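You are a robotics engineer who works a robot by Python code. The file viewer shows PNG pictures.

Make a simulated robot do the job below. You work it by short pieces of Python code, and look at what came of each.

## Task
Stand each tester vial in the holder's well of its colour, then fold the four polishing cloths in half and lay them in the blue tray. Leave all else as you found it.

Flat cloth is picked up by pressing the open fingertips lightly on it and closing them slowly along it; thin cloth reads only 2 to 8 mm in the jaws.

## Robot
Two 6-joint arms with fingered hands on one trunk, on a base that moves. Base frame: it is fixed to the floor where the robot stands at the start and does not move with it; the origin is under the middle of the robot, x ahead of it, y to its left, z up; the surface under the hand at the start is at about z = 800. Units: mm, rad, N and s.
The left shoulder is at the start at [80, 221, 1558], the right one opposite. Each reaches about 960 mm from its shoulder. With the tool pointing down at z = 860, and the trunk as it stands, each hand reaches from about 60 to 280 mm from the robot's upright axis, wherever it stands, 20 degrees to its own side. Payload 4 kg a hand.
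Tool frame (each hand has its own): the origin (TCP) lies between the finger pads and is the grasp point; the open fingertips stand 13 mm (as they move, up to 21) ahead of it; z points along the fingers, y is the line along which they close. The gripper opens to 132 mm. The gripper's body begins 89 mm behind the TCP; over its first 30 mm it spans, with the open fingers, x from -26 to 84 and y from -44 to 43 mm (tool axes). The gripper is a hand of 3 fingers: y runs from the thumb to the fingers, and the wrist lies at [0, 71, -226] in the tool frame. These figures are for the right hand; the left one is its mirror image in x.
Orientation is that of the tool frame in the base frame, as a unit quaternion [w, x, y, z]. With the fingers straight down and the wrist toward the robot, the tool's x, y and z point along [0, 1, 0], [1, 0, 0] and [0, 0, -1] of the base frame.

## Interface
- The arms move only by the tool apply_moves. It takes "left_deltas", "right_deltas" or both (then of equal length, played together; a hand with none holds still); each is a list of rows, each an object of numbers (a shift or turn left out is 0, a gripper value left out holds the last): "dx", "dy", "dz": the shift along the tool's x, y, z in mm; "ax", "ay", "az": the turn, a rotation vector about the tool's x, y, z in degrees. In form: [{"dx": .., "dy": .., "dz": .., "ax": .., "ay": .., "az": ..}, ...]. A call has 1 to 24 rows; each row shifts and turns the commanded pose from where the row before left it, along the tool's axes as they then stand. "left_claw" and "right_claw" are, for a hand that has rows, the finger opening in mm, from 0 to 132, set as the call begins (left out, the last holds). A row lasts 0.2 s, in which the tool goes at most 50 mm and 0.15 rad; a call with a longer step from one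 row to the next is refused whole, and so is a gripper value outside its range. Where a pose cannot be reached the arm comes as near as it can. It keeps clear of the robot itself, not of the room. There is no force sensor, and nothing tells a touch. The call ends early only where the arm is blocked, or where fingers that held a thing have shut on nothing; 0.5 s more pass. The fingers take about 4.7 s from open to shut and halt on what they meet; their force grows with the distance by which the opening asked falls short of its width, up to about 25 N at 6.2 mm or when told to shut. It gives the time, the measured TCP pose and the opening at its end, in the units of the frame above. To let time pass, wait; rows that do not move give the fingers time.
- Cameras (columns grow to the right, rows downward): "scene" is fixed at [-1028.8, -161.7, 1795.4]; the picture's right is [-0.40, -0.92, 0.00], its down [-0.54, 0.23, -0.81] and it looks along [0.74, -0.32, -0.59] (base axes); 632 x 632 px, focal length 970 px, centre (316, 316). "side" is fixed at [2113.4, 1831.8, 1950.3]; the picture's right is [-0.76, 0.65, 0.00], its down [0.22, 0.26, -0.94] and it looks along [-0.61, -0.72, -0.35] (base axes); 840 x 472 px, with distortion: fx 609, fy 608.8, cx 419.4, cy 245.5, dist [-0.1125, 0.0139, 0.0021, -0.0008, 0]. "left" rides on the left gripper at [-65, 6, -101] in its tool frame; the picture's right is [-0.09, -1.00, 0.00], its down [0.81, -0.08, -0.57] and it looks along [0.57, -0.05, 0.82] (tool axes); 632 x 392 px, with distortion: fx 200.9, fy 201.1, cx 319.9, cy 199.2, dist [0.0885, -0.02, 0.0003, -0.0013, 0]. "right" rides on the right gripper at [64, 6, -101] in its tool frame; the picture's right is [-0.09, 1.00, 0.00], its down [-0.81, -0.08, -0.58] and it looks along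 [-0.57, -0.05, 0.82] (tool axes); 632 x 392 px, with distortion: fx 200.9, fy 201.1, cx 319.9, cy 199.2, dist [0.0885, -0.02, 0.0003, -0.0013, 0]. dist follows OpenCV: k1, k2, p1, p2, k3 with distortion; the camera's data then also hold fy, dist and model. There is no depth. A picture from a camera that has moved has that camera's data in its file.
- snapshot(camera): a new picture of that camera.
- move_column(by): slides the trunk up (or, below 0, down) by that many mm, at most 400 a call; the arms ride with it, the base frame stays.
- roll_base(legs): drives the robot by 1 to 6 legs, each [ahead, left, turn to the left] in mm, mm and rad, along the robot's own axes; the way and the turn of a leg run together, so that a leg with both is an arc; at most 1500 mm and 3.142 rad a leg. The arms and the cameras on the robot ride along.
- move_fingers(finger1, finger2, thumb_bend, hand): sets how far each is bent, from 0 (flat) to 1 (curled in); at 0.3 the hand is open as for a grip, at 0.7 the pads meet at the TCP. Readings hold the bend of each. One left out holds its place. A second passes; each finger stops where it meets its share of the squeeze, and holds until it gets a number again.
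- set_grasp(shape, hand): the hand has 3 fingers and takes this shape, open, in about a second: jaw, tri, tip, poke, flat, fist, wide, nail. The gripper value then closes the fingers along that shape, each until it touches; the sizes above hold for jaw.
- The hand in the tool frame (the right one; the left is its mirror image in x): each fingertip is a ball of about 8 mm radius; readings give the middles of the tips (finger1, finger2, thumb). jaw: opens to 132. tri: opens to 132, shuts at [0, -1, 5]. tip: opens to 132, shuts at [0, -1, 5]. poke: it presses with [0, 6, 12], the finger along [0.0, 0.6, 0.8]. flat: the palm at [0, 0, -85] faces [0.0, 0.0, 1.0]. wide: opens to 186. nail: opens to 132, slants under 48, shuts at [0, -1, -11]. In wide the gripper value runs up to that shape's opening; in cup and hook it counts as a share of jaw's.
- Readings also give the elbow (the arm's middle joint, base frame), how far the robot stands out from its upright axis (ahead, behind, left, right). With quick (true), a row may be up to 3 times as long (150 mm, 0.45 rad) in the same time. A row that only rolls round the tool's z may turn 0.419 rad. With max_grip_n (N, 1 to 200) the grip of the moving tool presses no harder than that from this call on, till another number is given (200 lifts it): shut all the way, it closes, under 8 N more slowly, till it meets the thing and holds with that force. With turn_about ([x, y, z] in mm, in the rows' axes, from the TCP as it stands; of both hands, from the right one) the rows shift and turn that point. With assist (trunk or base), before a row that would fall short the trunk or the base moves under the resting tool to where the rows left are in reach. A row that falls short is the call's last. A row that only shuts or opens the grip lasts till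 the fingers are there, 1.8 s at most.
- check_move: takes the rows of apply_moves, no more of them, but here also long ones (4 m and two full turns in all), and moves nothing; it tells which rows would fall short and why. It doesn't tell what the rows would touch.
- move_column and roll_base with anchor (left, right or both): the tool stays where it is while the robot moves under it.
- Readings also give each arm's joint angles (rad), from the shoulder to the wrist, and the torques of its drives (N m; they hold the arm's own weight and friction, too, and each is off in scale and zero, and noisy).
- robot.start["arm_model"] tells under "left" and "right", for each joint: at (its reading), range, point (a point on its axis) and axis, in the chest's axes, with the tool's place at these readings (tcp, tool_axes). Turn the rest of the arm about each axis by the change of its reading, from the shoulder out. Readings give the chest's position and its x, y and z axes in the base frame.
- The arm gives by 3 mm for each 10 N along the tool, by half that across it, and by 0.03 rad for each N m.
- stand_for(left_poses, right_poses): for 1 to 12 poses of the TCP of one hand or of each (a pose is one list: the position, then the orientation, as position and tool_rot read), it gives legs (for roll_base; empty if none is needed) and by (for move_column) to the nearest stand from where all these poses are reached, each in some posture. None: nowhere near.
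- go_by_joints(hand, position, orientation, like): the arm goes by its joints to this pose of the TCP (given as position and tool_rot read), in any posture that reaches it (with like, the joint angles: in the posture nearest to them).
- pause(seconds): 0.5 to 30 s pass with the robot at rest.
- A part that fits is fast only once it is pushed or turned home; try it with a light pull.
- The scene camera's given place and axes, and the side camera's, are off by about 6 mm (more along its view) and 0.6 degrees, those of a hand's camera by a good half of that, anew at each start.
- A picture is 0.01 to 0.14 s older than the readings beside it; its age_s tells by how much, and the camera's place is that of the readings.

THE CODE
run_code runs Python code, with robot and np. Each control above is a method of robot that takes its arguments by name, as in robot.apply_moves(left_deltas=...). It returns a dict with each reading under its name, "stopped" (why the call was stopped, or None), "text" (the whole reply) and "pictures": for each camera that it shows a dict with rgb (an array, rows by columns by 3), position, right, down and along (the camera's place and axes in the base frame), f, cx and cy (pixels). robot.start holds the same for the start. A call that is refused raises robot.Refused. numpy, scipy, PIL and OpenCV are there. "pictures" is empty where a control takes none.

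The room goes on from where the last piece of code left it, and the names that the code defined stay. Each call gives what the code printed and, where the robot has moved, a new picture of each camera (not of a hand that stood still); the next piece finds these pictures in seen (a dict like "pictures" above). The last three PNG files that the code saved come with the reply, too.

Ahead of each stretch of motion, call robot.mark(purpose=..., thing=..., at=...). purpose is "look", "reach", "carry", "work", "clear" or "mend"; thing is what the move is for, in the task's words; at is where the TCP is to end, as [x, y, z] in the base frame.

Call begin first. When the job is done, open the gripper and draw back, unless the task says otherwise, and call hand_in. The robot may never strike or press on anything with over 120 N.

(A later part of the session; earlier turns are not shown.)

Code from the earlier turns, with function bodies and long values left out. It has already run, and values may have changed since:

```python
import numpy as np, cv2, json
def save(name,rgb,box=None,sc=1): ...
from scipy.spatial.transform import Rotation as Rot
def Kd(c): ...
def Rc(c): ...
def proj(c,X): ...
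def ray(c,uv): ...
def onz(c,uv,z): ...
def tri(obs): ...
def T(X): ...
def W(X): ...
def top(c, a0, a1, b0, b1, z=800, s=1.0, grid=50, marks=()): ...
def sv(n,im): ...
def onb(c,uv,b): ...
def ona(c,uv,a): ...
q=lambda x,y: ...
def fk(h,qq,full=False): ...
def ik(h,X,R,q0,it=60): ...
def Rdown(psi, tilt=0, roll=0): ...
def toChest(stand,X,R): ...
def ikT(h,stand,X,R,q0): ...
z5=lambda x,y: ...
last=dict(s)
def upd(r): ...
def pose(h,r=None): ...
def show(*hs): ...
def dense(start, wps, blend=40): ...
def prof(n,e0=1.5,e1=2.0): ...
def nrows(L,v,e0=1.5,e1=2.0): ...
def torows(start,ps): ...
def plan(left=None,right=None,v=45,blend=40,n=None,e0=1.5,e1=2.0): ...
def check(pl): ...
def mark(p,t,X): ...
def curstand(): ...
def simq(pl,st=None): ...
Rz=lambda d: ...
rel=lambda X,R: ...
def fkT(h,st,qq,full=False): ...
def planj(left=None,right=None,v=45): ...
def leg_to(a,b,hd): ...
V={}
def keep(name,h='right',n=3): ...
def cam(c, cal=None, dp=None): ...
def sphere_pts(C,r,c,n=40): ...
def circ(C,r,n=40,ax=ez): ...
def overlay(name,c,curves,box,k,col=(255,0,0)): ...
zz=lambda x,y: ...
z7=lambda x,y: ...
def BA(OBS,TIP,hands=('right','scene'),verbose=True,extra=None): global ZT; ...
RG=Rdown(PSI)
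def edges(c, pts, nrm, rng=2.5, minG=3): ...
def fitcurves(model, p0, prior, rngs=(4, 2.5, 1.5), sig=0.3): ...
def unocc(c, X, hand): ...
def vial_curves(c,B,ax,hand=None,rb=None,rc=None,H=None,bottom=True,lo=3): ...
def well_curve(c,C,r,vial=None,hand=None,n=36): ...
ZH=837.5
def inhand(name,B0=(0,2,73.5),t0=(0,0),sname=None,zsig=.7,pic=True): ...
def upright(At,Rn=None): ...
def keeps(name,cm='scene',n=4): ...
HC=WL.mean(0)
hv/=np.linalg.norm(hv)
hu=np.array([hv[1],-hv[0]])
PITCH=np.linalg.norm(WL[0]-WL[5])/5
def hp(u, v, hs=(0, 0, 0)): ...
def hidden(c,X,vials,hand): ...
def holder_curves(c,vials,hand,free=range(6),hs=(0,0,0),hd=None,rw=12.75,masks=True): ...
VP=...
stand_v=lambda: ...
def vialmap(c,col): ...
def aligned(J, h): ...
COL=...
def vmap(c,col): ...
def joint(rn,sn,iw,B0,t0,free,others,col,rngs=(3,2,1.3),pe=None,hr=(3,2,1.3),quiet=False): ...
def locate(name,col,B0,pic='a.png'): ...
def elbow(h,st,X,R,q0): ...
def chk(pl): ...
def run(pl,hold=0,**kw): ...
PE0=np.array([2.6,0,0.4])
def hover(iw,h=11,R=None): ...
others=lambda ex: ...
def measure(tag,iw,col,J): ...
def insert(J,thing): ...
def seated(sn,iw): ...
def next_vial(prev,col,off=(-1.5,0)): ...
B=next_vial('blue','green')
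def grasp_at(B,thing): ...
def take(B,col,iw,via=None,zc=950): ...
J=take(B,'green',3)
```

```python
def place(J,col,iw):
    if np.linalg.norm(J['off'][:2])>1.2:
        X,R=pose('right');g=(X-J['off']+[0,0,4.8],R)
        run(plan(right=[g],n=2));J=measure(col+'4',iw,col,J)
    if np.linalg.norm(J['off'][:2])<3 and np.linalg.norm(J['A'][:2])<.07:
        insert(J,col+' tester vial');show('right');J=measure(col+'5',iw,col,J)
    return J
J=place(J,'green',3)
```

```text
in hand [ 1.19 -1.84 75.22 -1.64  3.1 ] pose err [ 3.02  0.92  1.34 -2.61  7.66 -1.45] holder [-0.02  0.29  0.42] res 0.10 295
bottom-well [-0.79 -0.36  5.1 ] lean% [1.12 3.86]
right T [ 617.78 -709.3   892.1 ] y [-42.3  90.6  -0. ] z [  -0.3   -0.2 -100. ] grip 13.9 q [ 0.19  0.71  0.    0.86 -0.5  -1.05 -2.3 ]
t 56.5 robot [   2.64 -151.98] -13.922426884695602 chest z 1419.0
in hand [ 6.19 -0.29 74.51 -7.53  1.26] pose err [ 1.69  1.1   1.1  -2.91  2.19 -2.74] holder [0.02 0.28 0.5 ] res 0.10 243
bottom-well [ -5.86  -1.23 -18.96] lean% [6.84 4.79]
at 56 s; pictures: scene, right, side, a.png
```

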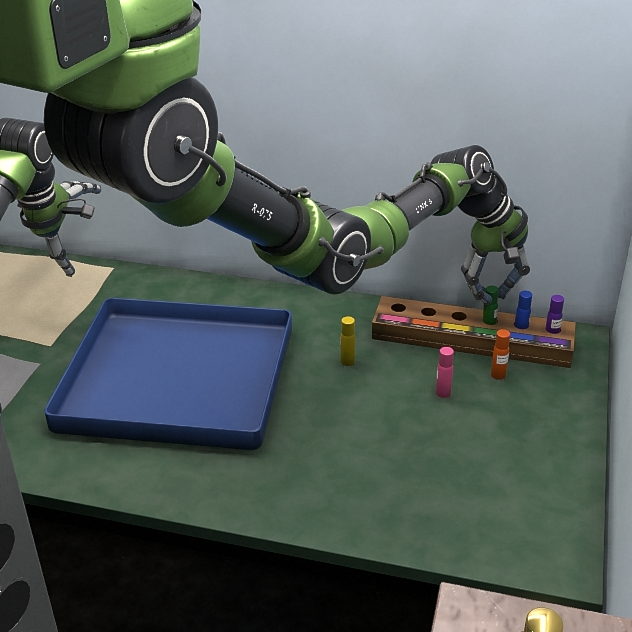

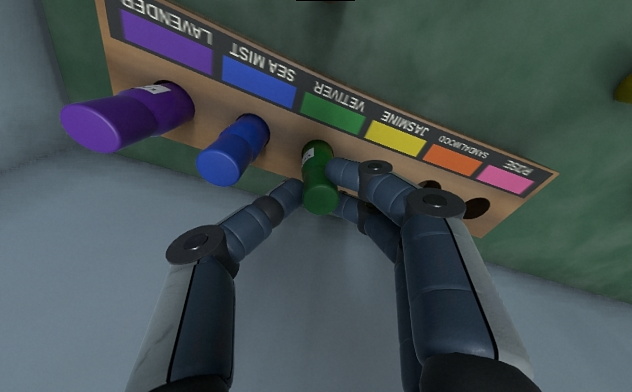

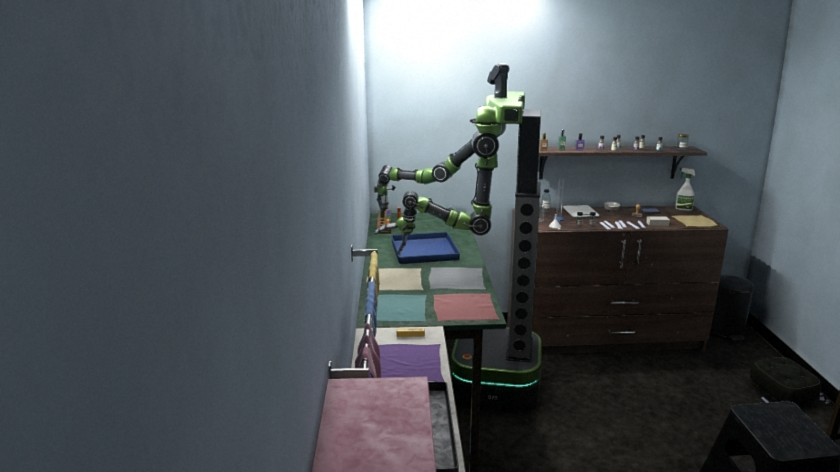

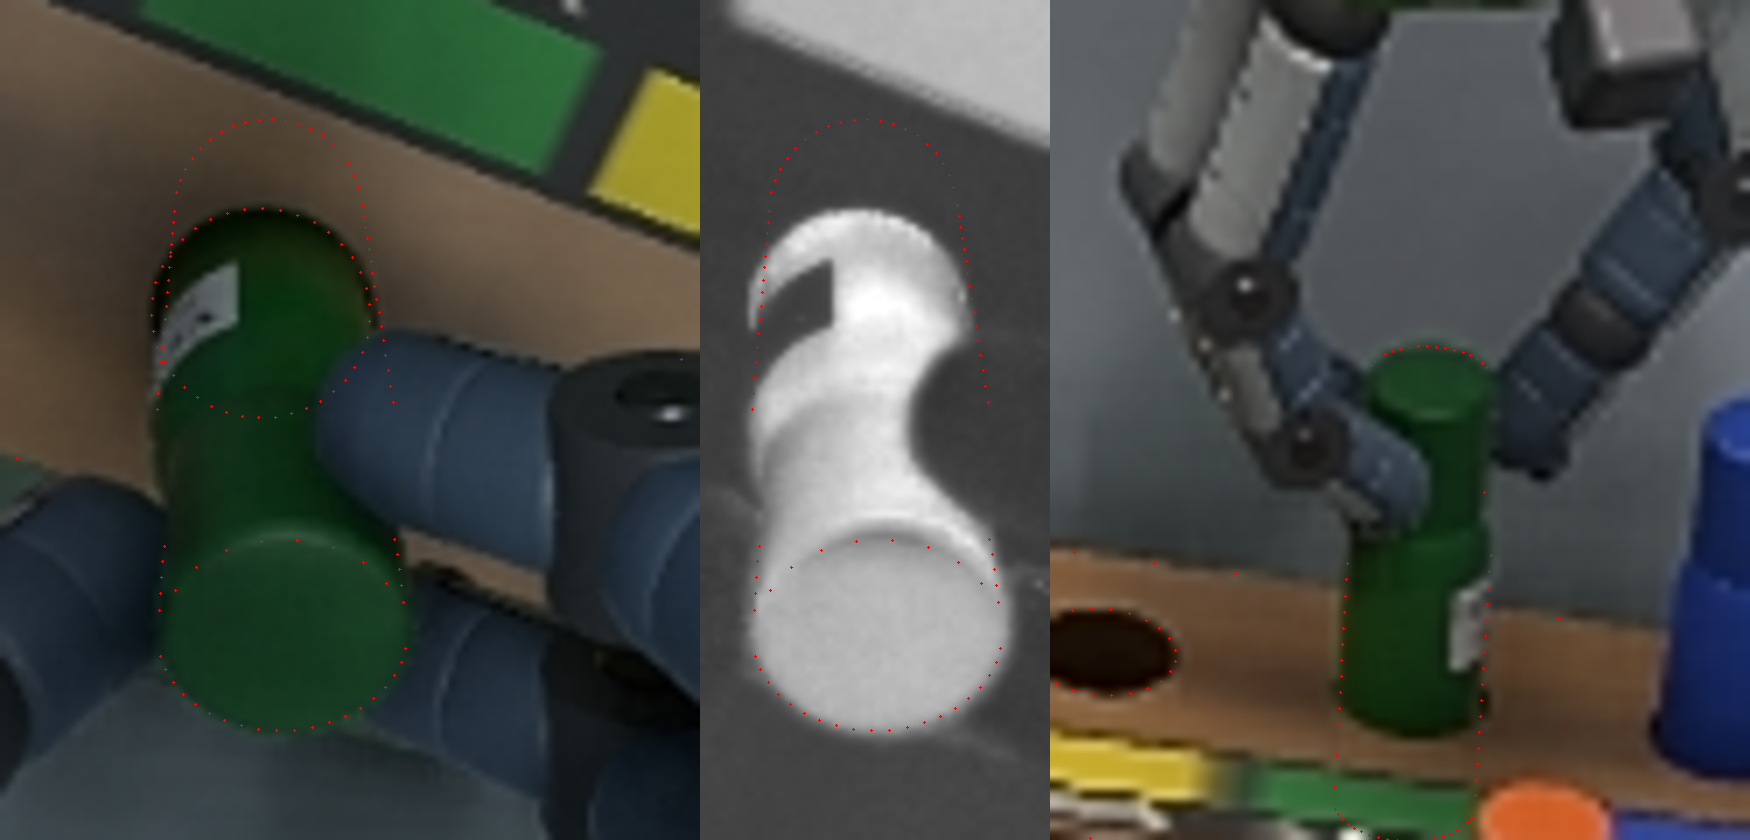

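```python
def take(B,col,iw,via=None,zc=950):
    grasp_at(B,col+' tester vial')
    if not 10<last['right_grip_width']<18: return None
    keep(col+'2');Bt,At,pv=inhand(col+'2',(0.8,0,73.5),(0,2))
    Ba=np.r_[np.clip(Bt[:2],-3,4),74.2]
    X,R=pose('right');Hh=hp(0,(2.5-iw)*PITCH,(0,.25,0))[0]+[0,0,8]-RG@Ba-PE0
    pl=plan(right=[(np.r_[X[:2],zc],R)]+(via or [])+[(np.r_[Hh[:2],zc+5],RG),(Hh,RG)],v=40,blend=16 if zc<960 else 25,e0=2.5,e1=3);simq(pl)
    if not chk(pl): return None
    mark('carry',col+' tester vial',Hh-[0,0,28])
    r=run(pl);show('right');keep(col+'3');keeps('s'+col+'3')
    return joint(col+'3','s'+col+'3',iw,Bt,pv[3:],range(iw+1),others(col),col,rngs=(3,2,1.3),hr=(4,3,2,1.3),pe=np.array([2.4,0,.8,0,2.5,.5]))
VP['green']=np.r_[hp(0,-.5*PITCH)[0][:2],816.3]
B=next_vial('green','yellow',off=(-2.3,-1));seated('syellow1',3)
X,R=pose('right');d=R.T@(B+[0,0,70]-X)
if np.linalg.norm(d[:2]-[.5,1.8])<4: J=take(B,'yellow',2)
```

```text
grip 35.0
right 12 rows maxerr 0.1 min [-0.14  0.18  0.    0.85 -0.59 -1.57 -2.38] max [ 0.19  0.72  0.    1.76 -0.47 -1.07 -2.14] end [-0.14  0.18  0.    1.64 -0.59 -1.44 -2.14]
check: ok
right T [ 497.34 -496.08  877.5 ] y [-42.3  90.6  -0.2] z [  -0.2   -0.4 -100. ] grip 42.6 q [-0.14  0.17  0.    1.66 -0.59 -1.44 -2.15]
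t 61.3 robot [   2.64 -151.98] -13.922426884695602 chest z 1419.0
yellow at [ 497.13 -493.66  804.68] expected [ 496.34 -493.97  804.3 ] res 0.18 90
in tool [-0.85  2.29  2.81]
well 3 foot ring under the mouth 21.8 side [ 1.24 -0.97] [0.17 0.34 0.59]
grip 14.9 63.7
in hand: bottom [ 0.82 -1.22 71.06] lean% [-1.01  2.54] sig [0.12 0.07 0.29 0.21 0.12] res 0.10 73
right 11 rows maxerr 0.1 min [-0.14  0.18  0.    1.04 -0.59 -1.59 -2.34] max [ 0.11  0.64  0.    1.77 -0.5  -1.2  -2.16] end [ 0.11  0.64  0.    1.04 -0.51 -1.2  -2.29]
check: ok
right T [ 617.99 -657.6   918.8 ] y [-42.3  90.6   0.2] z [   0.2    0.4 -100. ] grip 13.5 q [ 0.11  0.63  0.    1.08 -0.5  -1.21 -2.3 ]
t 66.4 robot [   2.64 -151.98] -13.922426884695602 chest z 1419.0
in hand [ 0.54 -0.68 72.42 -1.66  1.91] pose err [ 1.96 -0.76 -0.97  7.73 -0.54  2.02] holder [-0.1   0.25  0.21] res 0.12 294
bottom-well [0.21 1.22 8.11] lean% [0.4  1.28]
at 66 s; pictures: scene, right, side, a.png
```

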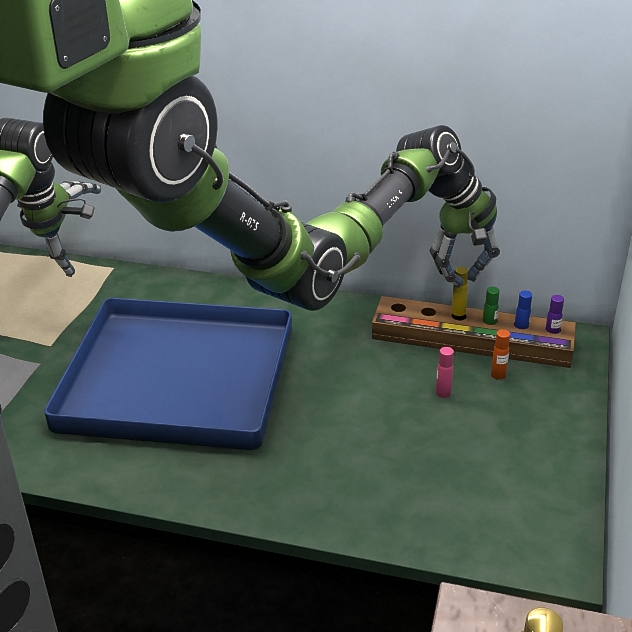

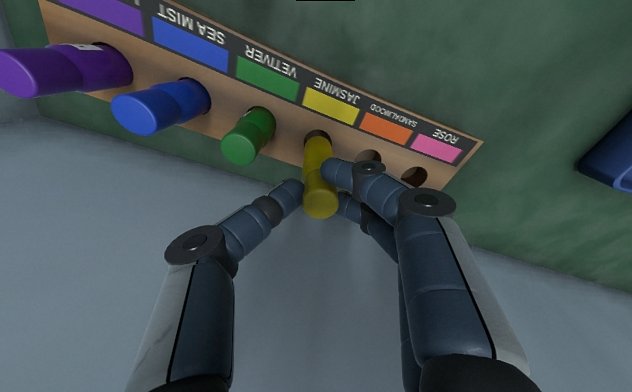

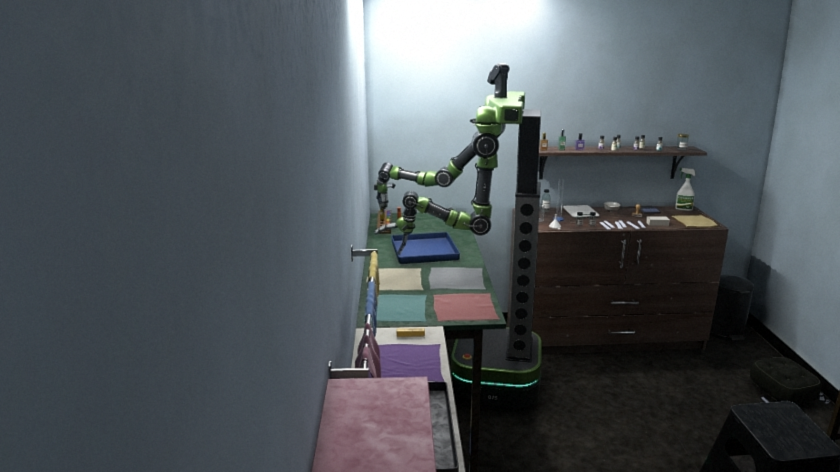

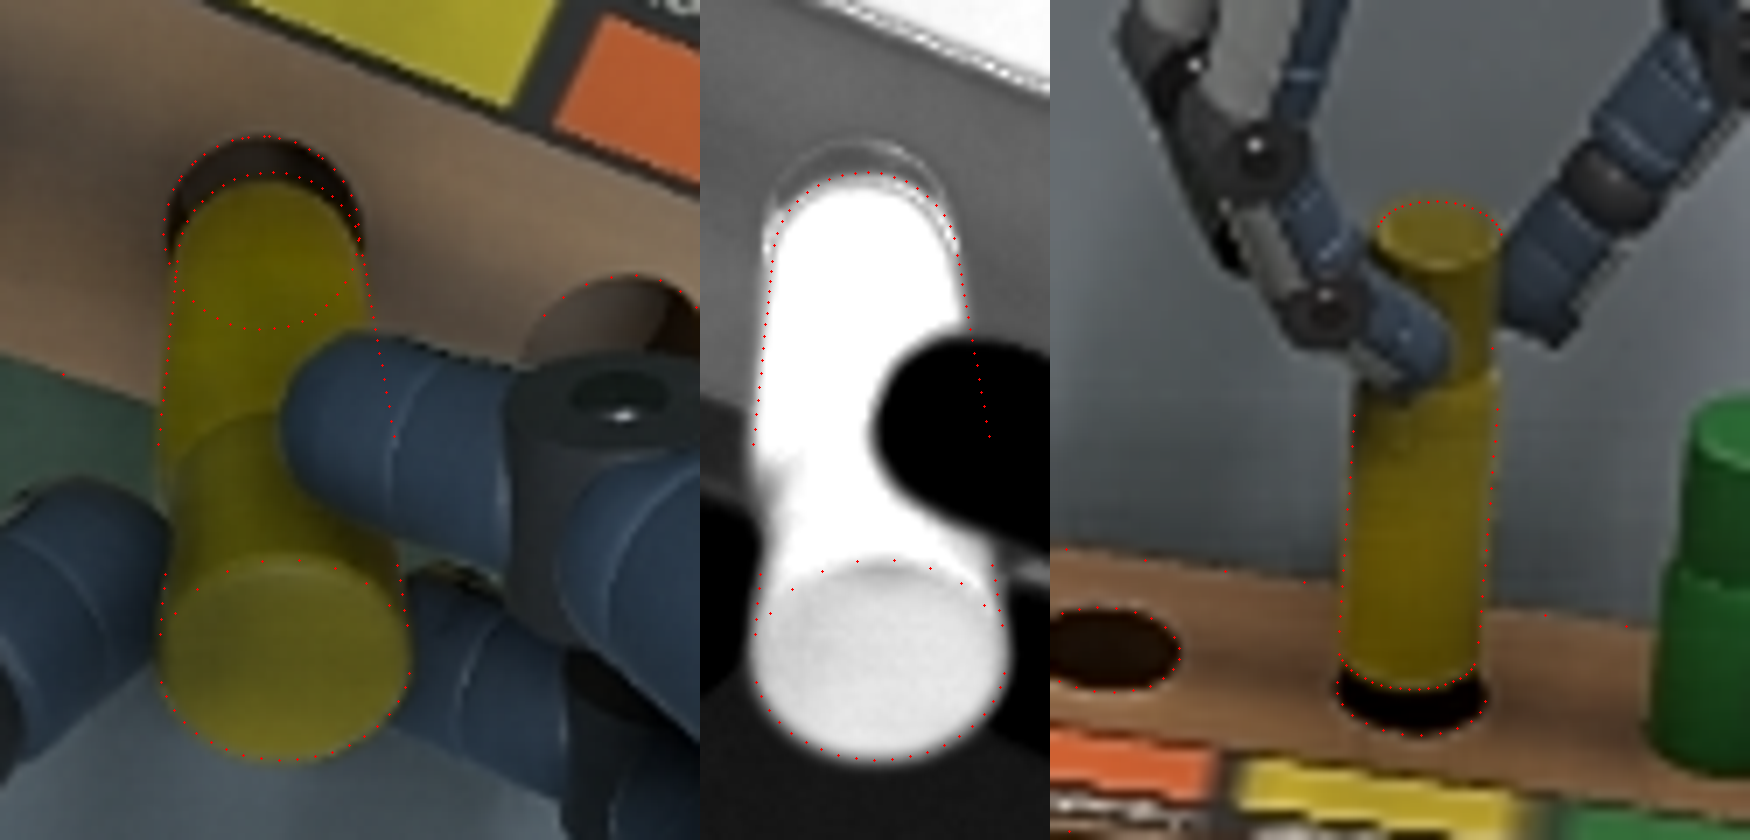

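```python
COL['yellow']=lambda r,g,b:(r+g-1.5*b)/255
COL['orange']=lambda r,g,b:(1.5*r-1.3*g-.7*b)/255
COL['pink']=lambda r,g,b:(r+1.2*b-2*g)/255
J=joint('yellow3','syellow3',2,J['Bt']-[.8,0,0],J['p'][3:5],range(3),others('yellow'),'yellow',rngs=(2,1.3),pe=J['p'][5:11])
import shutil;shutil.copy('a.png','b.png')
def place(J,col,iw):
    if np.linalg.norm(J['off'][:2])>2.2:
        X,R=pose('right');g=(X-J['off']+[0,0,4.8],R)
        run(plan(right=[g],n=2));J=measure(col+'4',iw,col,J)
    if np.linalg.norm(J['off'][:2])<3 and np.linalg.norm(J['A'][:2])<.07:
        insert(J,col+' tester vial');show('right');J=measure(col+'5',iw,col,J)
    return J
J=place(J,'yellow',2)
```

```text
in hand [-0.84 -1.36 73.8  -1.52  2.63] pose err [ 2.52 -0.61 -0.41  6.29  2.85  1.96] holder [-0.08  0.27  0.28] res 0.10 293
bottom-well [1.71 1.1  7.06] lean% [0.31 2.02]
right T [ 616.26 -658.79  892.8 ] y [-42.3  90.6   0.2] z [   0.2    0.4 -100. ] grip 13.5 q [ 0.12  0.62  0.    1.01 -0.51 -1.15 -2.27]
t 68.3 robot [   2.64 -151.98] -13.922426884695602 chest z 1419.0
in hand [-1.71 -1.51 71.85  1.92  2.9 ] pose err [ 24.11  -1.59  -0.7   11.93 118.78  21.79] holder [-0.07  0.26  0.26] res 0.10 248
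bottom-well [  1.6    1.21 -23.39] lean% [8.65 0.31]
at 68 s; pictures: scene, right, side, b.png, a.png
```

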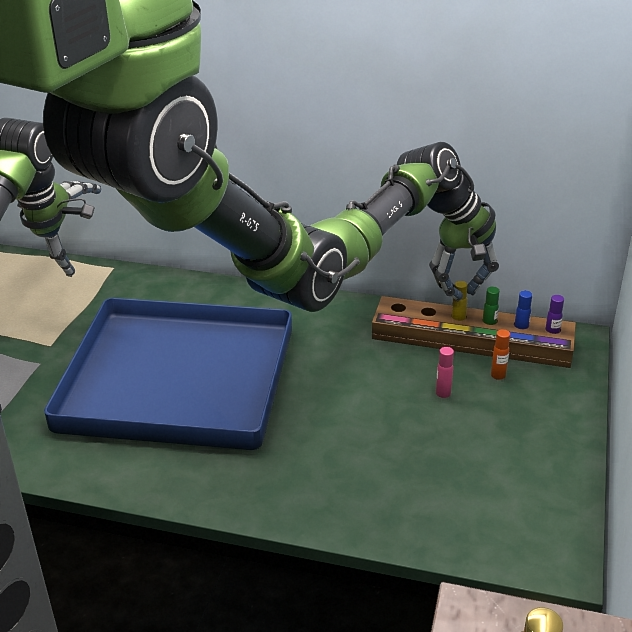

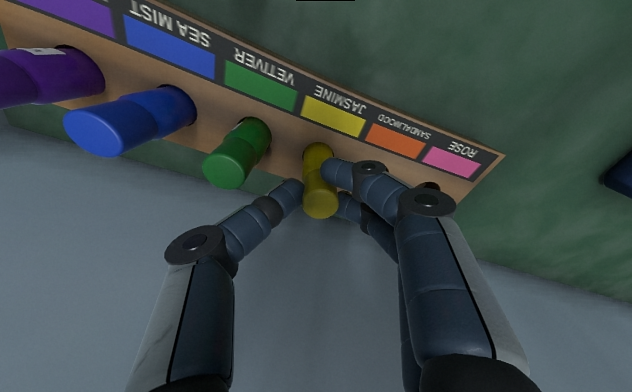

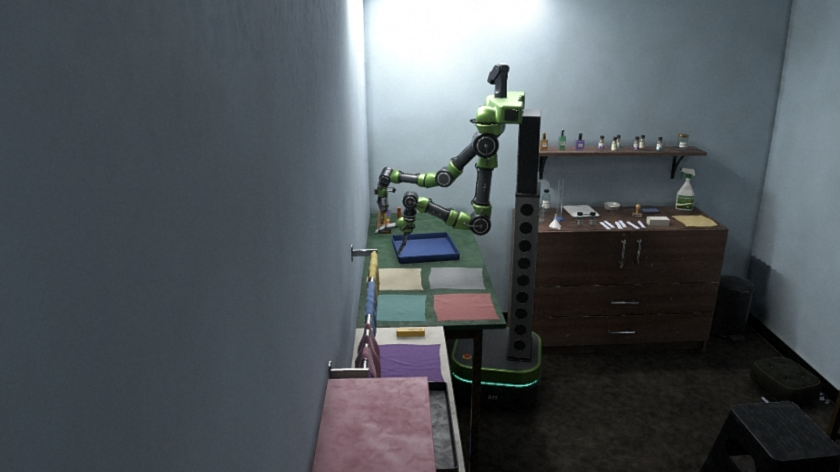

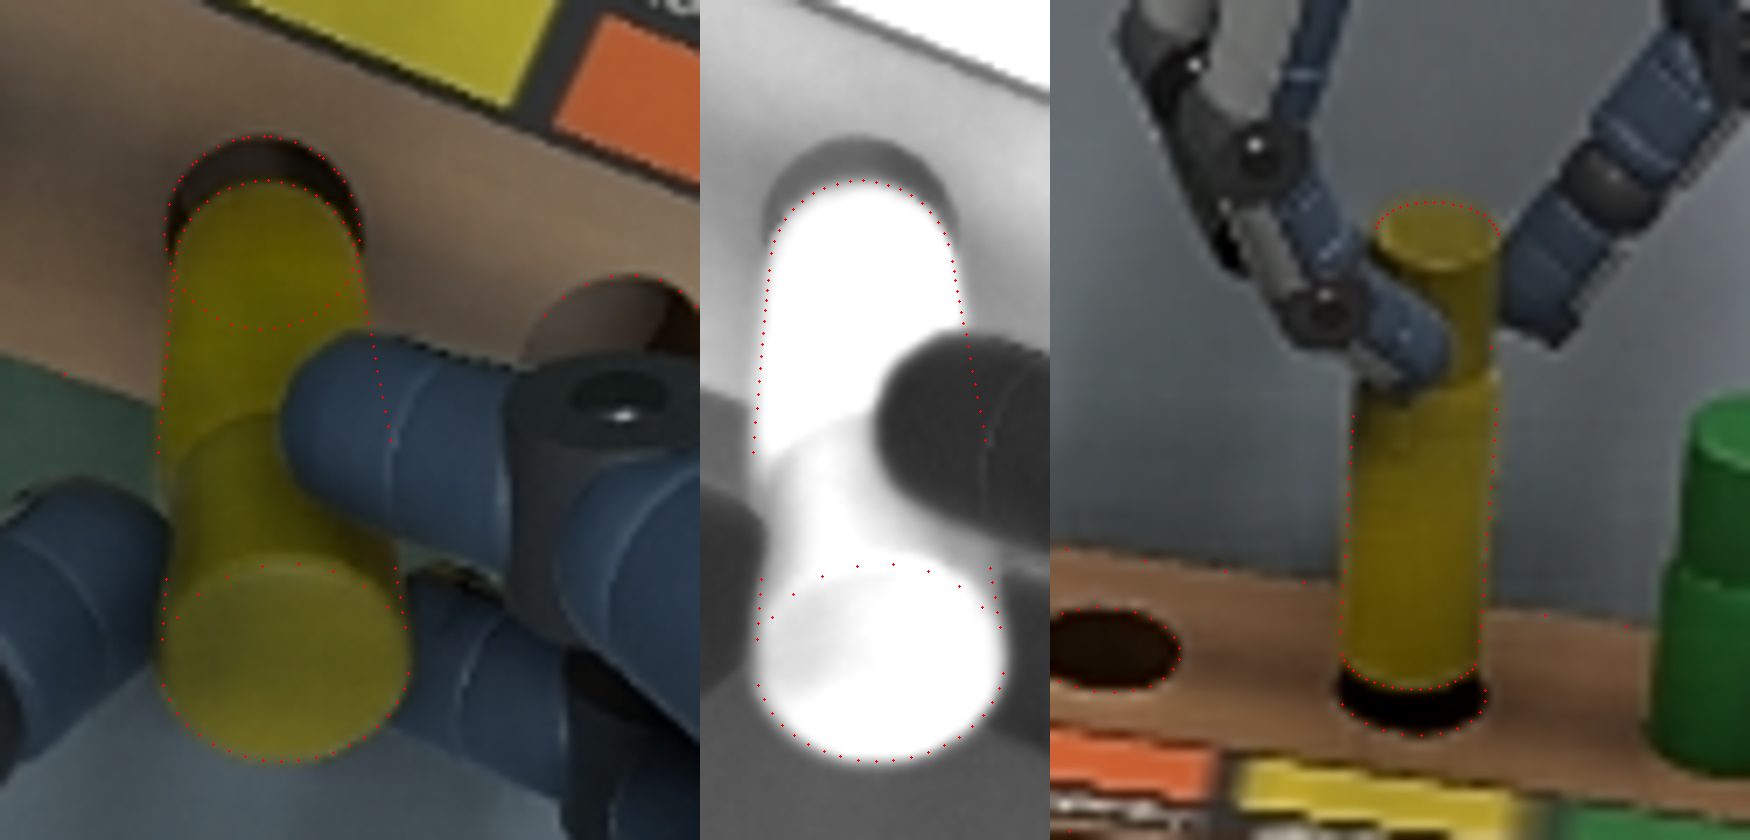

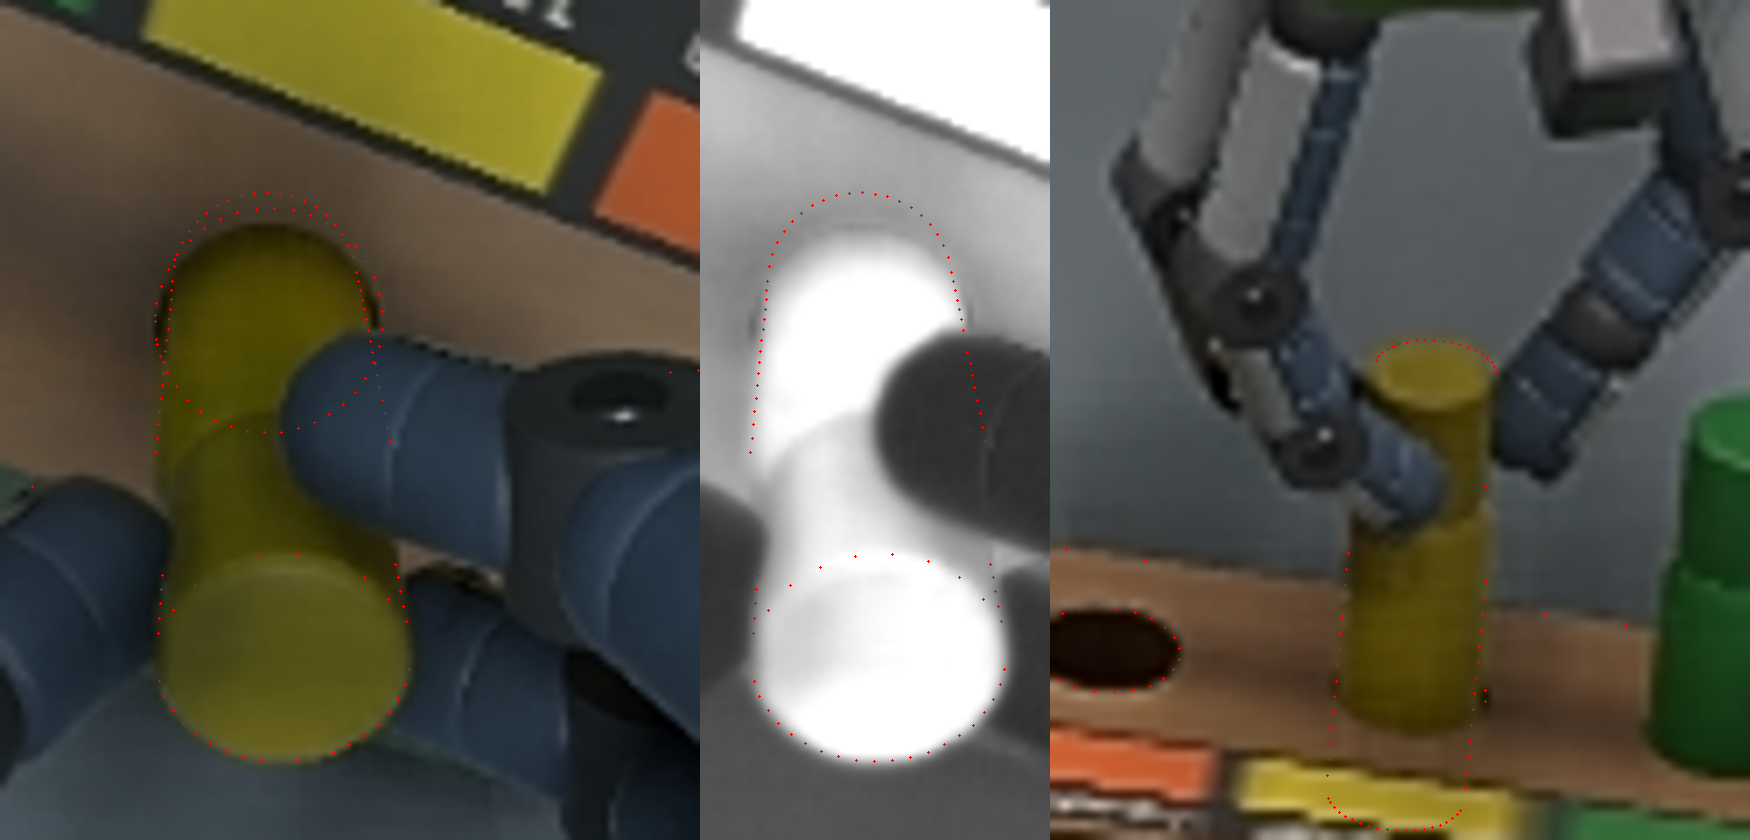

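```python
# add the label band's edges to the holder model, as fewer empty wells are left to see
def posed(name,pe):
    c=cam(V[name]);Rd=Rot.from_rotvec(np.array(pe[3:])/1000).as_matrix();c['position']=c['position']+pe[:3]
    for k in('right','down','along'): c[k]=Rd@c[k]
    return c
c=posed('r6',np.array([3.47,.17,.16,1.36,6.43,1.43]))
z4=lambda x,y:(260+(x+.5)/4-.5,40+(y+.5)/4-.5)
Q=onz(c,[z4(133,250),z4(1215,647),z4(170,104),z4(1300,568)],ZH)[:,:2]-HC-[0,.23];print(Q@hu,Q@hv)
def band(c,p,hs):
    X=np.vstack([hp(p[0],np.linspace(-150,150,30),hs),hp(np.linspace(-46,-26,6),p[1],hs)]);return c,X,np.vstack([np.tile([*hv,0],(30,1)),np.tile([*hu,0],(6,1))]),np.ones(36,bool)
BP,sg,e,n=fitcurves(lambda p:[band(c,p,(0,.23,0))],[(Q@hu)[:2].mean(),(Q@hv)[1]],lambda p:np.zeros(0),rngs=(1.3,1));print(BP,sg,e)
_hc=holder_curves
def holder_curves(c,vials,hand,free=range(6),hs=(0,0,0),hd=None,rw=12.75,masks=True):
    o=_hc(c,vials,hand,free,hs,hd,rw,masks)
    if c['hand']=='scene': return o
    _,X,Tg,m=band(c,BP,hs)
    if masks:
        u=proj(c,X);h,w=c['rgb'].shape[:2];m=hidden(c,X,vials,hand)&(u[:,0]>6)&(u[:,0]<w-6)&(u[:,1]>6)&(u[:,1]<h-6)
    return c,np.vstack([o[1],X]),np.vstack([o[2],Tg]),np.r_[o[3],m]
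_fc=fitcurves
def fitcurves(model,p0,prior,rngs=(4,2.5,1.5),sig=.3): return _fc(model,p0,lambda p:np.tile(prior(p)/4,16),rngs,sig)
joint('yellow3','syellow3',2,(-.8,-1.3,73.8),(-1.5,2.6),range(3),others('yellow'),'yellow',rngs=(2,1.3),hr=(2,1.3),pe=np.array([2.4,0,.8,0,2.5,.5]))
VP['yellow']=np.r_[hp(0,.5*PITCH)[0][:2],816.3]
B=next_vial('yellow','orange',off=(-2.3,-.5));seated('sorange1',2)
X,R=pose('right');d=R.T@(B+[0,0,70]-X)
if np.linalg.norm(d[:2]-[.5,1.8])<4: J=take(B,'orange',1,via=[((562,-635,953),RG)])
```

```text
[-23.98 -24.49 -49.19 -50.12] [-159.44  160.67 -159.51  156.63]
[-23.77 160.9 ] [0.06 0.22] 0.057827350444088405
in hand [-1.26 -1.44 75.35 -2.66  2.46] pose err [ 2.13  0.33  1.21 -0.39  3.59 -0.2 ] holder [-0.15  0.23  0.19] res 0.05 540
bottom-well [1.71 0.87 6.93] lean% [1.49 3.01]
grip 34.0
right 9 rows maxerr 0.1 min [ 0.11  0.46  0.    1.   -0.51 -1.29 -2.55] max [ 0.31  0.64  0.    1.36 -0.38 -1.11 -2.27] end [ 0.31  0.46  0.    1.23 -0.4  -1.11 -2.49]
check: ok
right T [ 517.33 -739.82  877.6 ] y [-42.3  90.6   0.2] z [   0.2    0.4 -100. ] grip 42.2 q [ 0.32  0.45  0.    1.25 -0.39 -1.12 -2.5 ]
t 71.8 robot [   2.72 -151.92] -13.922426884695602 chest z 1419.0
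orange at [ 517.37 -736.98  804.24] expected [ 516.43 -737.21  804.3 ] res 0.17 95
in tool [-1.22  2.54  3.37]
well 2 foot ring under the mouth 21.6 side [0.36 0.76] [0.17 0.34 0.58]
grip 12.2 73.5
in hand: bottom [ 0.85  0.8  72.33] lean% [-0.36  2.48] sig [0.15 0.09 0.43 0.31 0.17] res 0.13 75
right 10 rows maxerr 0.1 min [ 0.03  0.46  0.    1.13 -0.54 -1.39 -2.56] max [ 0.31  0.6   0.    1.43 -0.38 -1.14 -2.23] end [ 0.03  0.59  0.    1.13 -0.54 -1.27 -2.23]
check: ok
right T [ 618.99 -605.93  918.6 ] y [-42.3  90.6   0.2] z [  -0.3    0.1 -100. ] grip 11.6 q [ 0.03  0.58  0.    1.16 -0.54 -1.28 -2.24]
t 76.1 robot [   2.64 -151.98] -13.922426884695602 chest z 1419.0
in hand [-0.13  0.63 73.86  0.05  2.82] pose err [ 2.75 -0.19  0.22  3.98  5.92  0.64] holder [-0.15  0.19  0.31] res 0.06 494
bottom-well [-0.    2.04  7.18] lean% [-0.37  2.06]
at 76 s; pictures: scene, right, side, a.png
```

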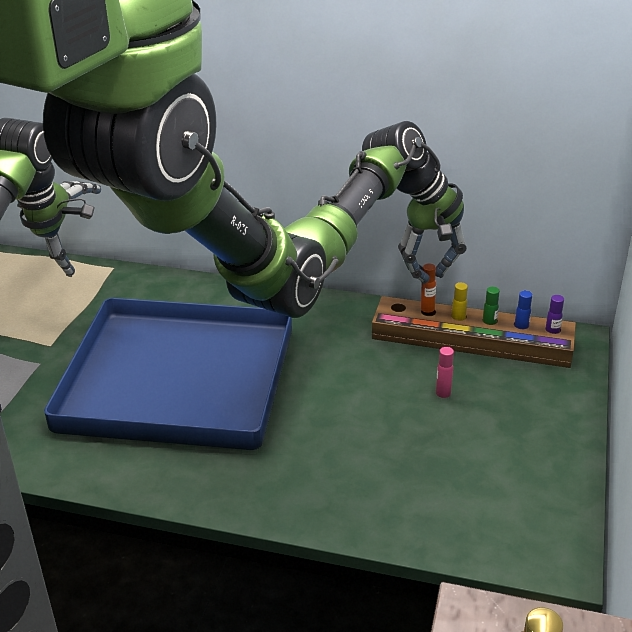

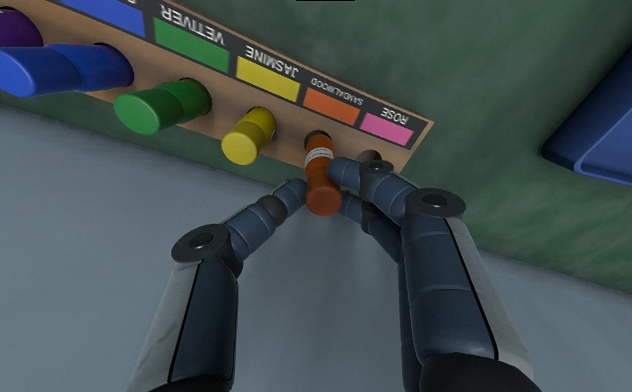

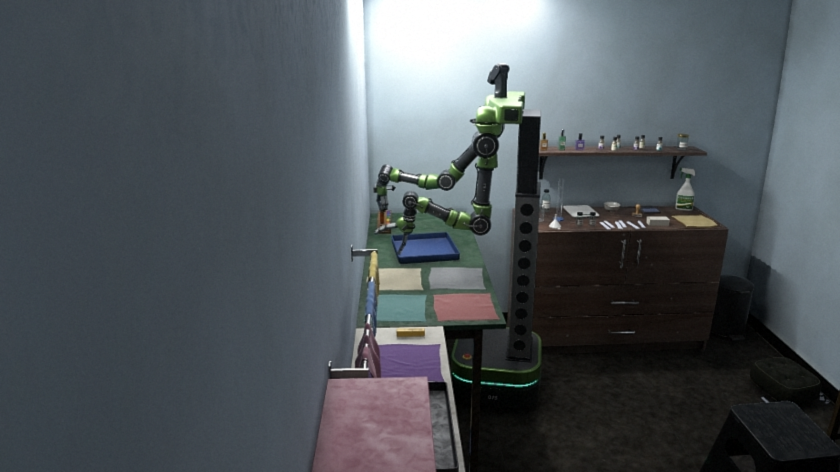

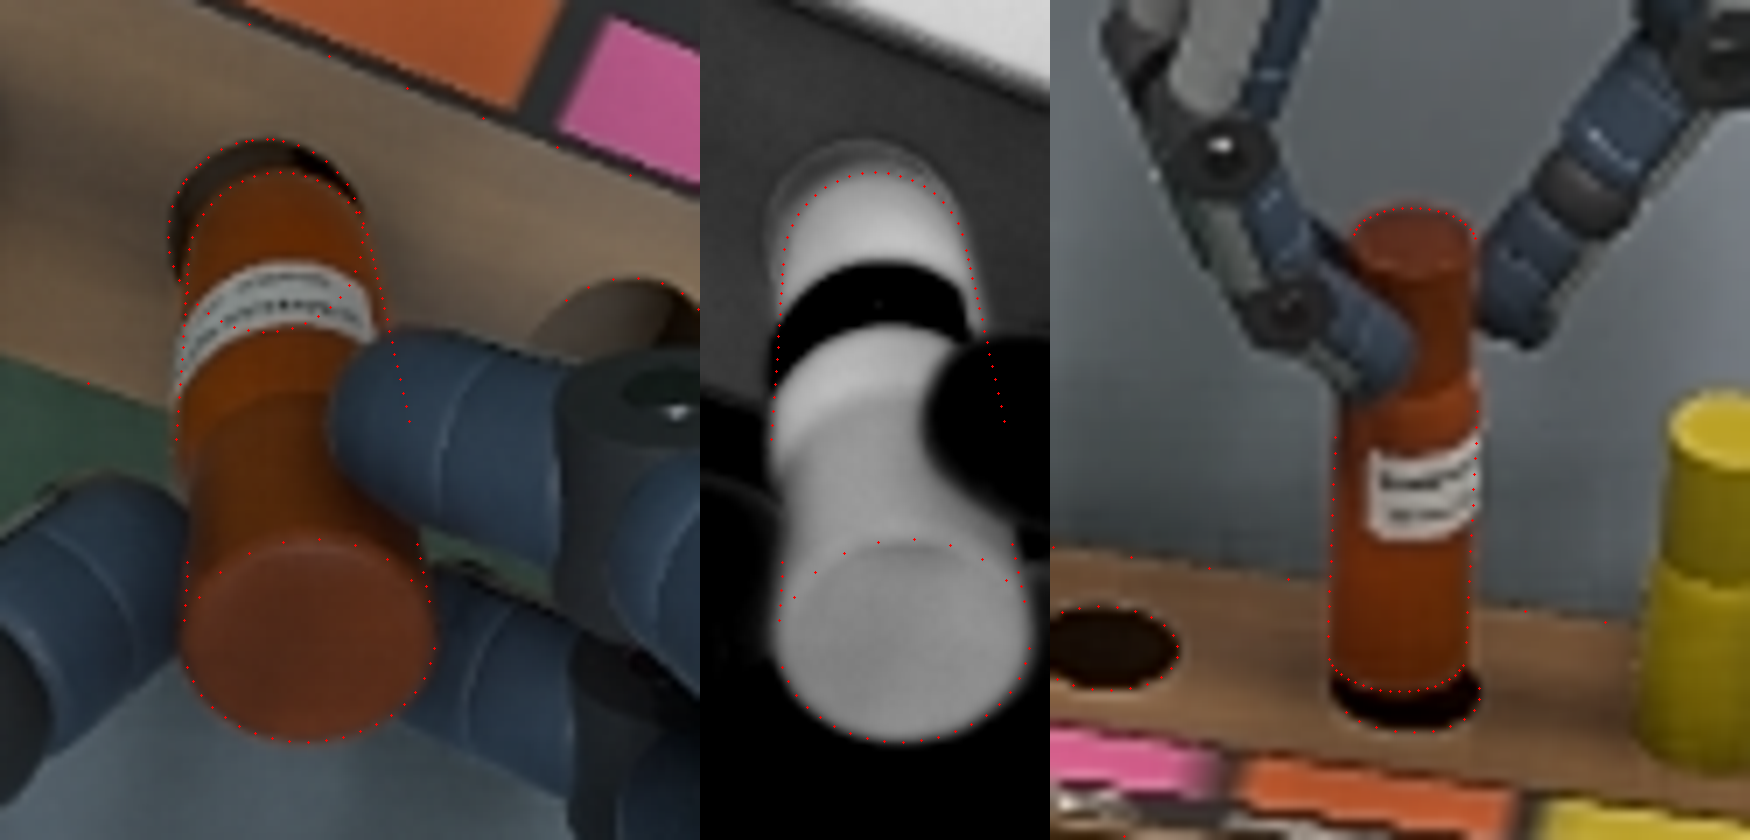

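```python
insert(J,'orange tester vial');show('right');keep('orange5');keeps('sorange5')
save('a.png',V['orange5']['rgb'],(260,90,400,230),6);save('b.png',V['sorange5']['rgb'],(370,250,590,370),6)
```

```text
right T [ 619.47 -609.21  893.  ] y [-42.3  90.6   0.2] z [  -0.1    0.2 -100. ] grip 11.9 q [ 0.03  0.58  0.    1.08 -0.55 -1.22 -2.21]
t 77.9 robot [   2.64 -151.98] -13.922426884695602 chest z 1419.0
at 78 s; pictures: scene, right, side, a.png, b.png
```

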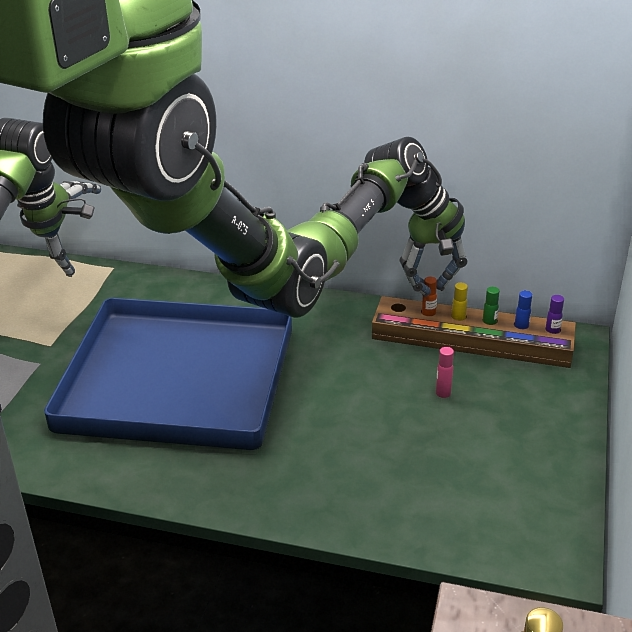

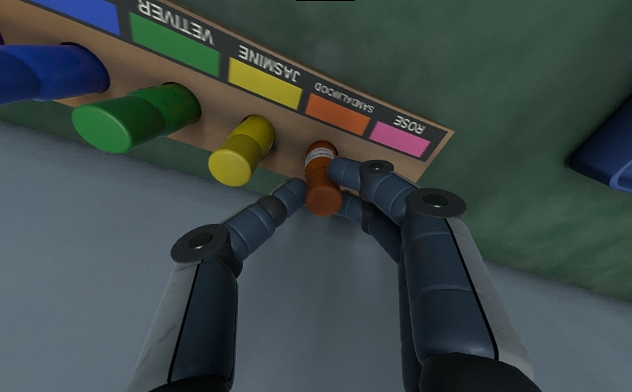

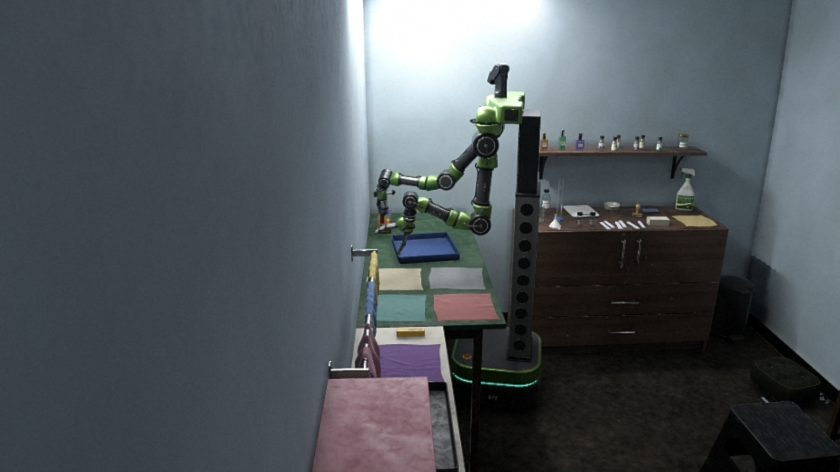

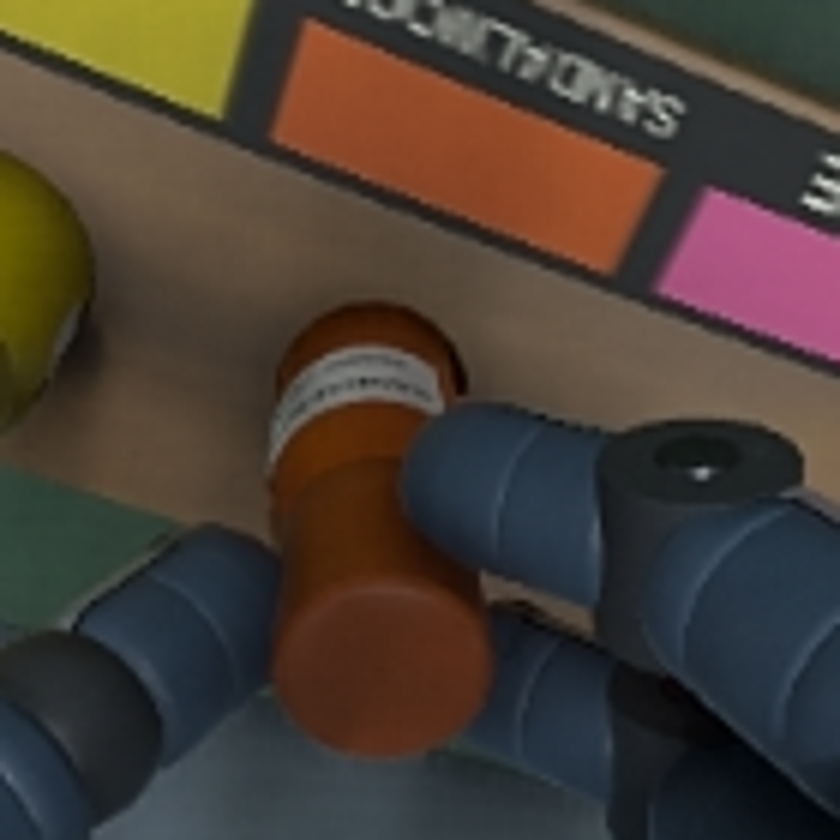

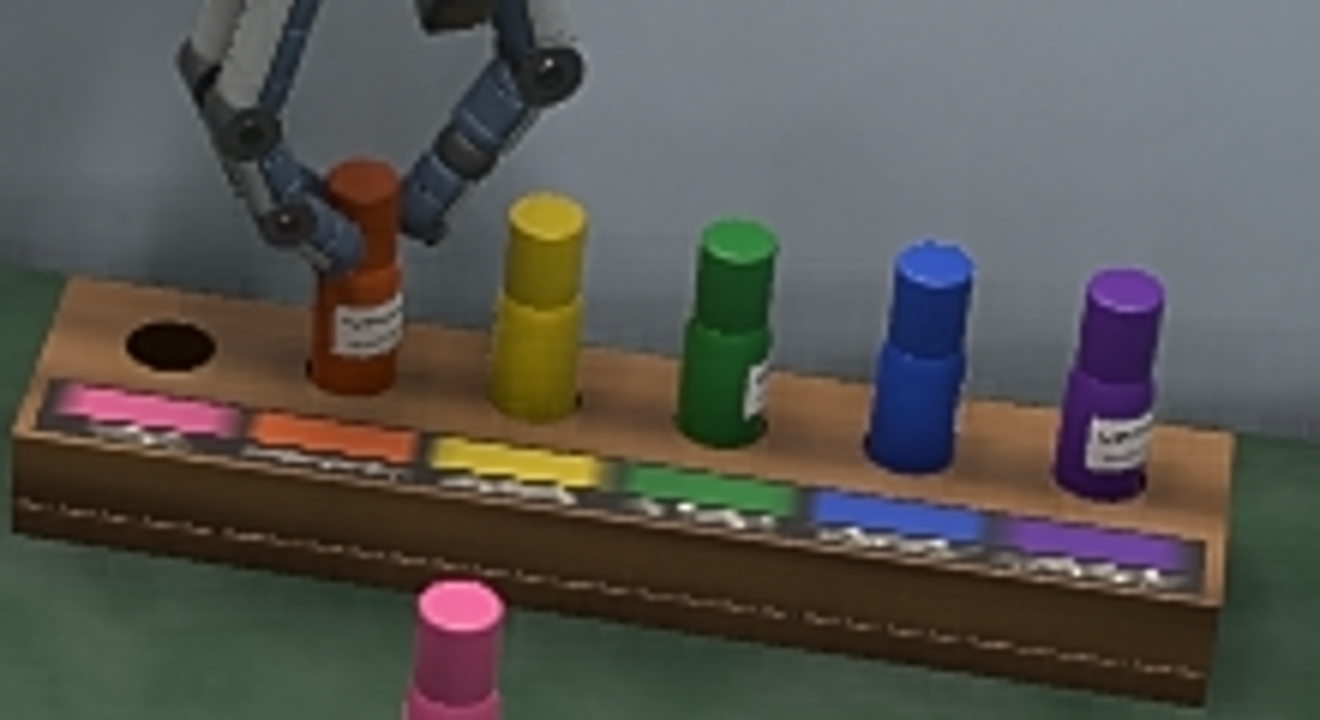

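```python
VP['orange']=np.r_[hp(0,1.5*PITCH)[0][:2],816.3]
B=next_vial('orange','pink',off=(-1.5,0));seated('spink1',1)
X,R=pose('right');d=R.T@(B+[0,0,70]-X)
if np.linalg.norm(d[:2]-[.5,1.8])<4: J=take(B,'pink',0)
```

```text
grip 33.3
right 10 rows maxerr 0.1 min [ 0.03  0.19  0.    1.08 -0.54 -1.42 -2.53] max [ 0.24  0.6   0.    1.74 -0.41 -1.23 -2.21] end [ 0.24  0.19  0.    1.62 -0.42 -1.25 -2.47]
check: ok
right T [ 453.16 -659.22  877.8 ] y [-42.3  90.6  -0.6] z [   0.3   -0.5 -100. ] grip 40.6 q [ 0.24  0.18  0.    1.64 -0.42 -1.25 -2.48]
t 81.6 robot [   2.72 -151.92] -13.922426884695602 chest z 1419.0
pink at [ 452.74 -656.86  804.46] expected [ 452.85 -656.81  804.3 ] res 0.15 101
in tool [-0.61  2.34  3.33]
well 1 foot ring under the mouth 24.3 side [-2.4  4. ] [0.27 0.92 1.29]
grip 11.9 83.4
in hand: bottom [-0.3  -0.46 71.61] lean% [0.68 5.  ] sig [0.15 0.08 0.43 0.36 0.16] res 0.20 84
right 11 rows maxerr 0.1 min [-0.06  0.19  0.    1.2  -0.57 -1.45 -2.54] max [ 0.24  0.56  0.    1.76 -0.41 -1.27 -2.17] end [-0.06  0.55  0.    1.2  -0.57 -1.34 -2.17]
check: ok
right T [ 618.4  -554.33  918.6 ] y [-42.3  90.6   0.6] z [  -0.7    0.3 -100. ] grip 11.2 q [-0.06  0.54  0.    1.22 -0.56 -1.35 -2.19]
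t 86.1 robot [   2.64 -151.98] -13.922426884695602 chest z 1419.0
in hand [-0.67  0.54 73.47 -0.42  2.96] pose err [ 2.31  0.49 -0.03  1.74  4.64  0.52] holder [-0.08  0.09  0.04] res 0.05 459
bottom-well [-1.27  2.35  7.36] lean% [0.24 2.38]
at 86 s; pictures: scene, right, side, a.png
```

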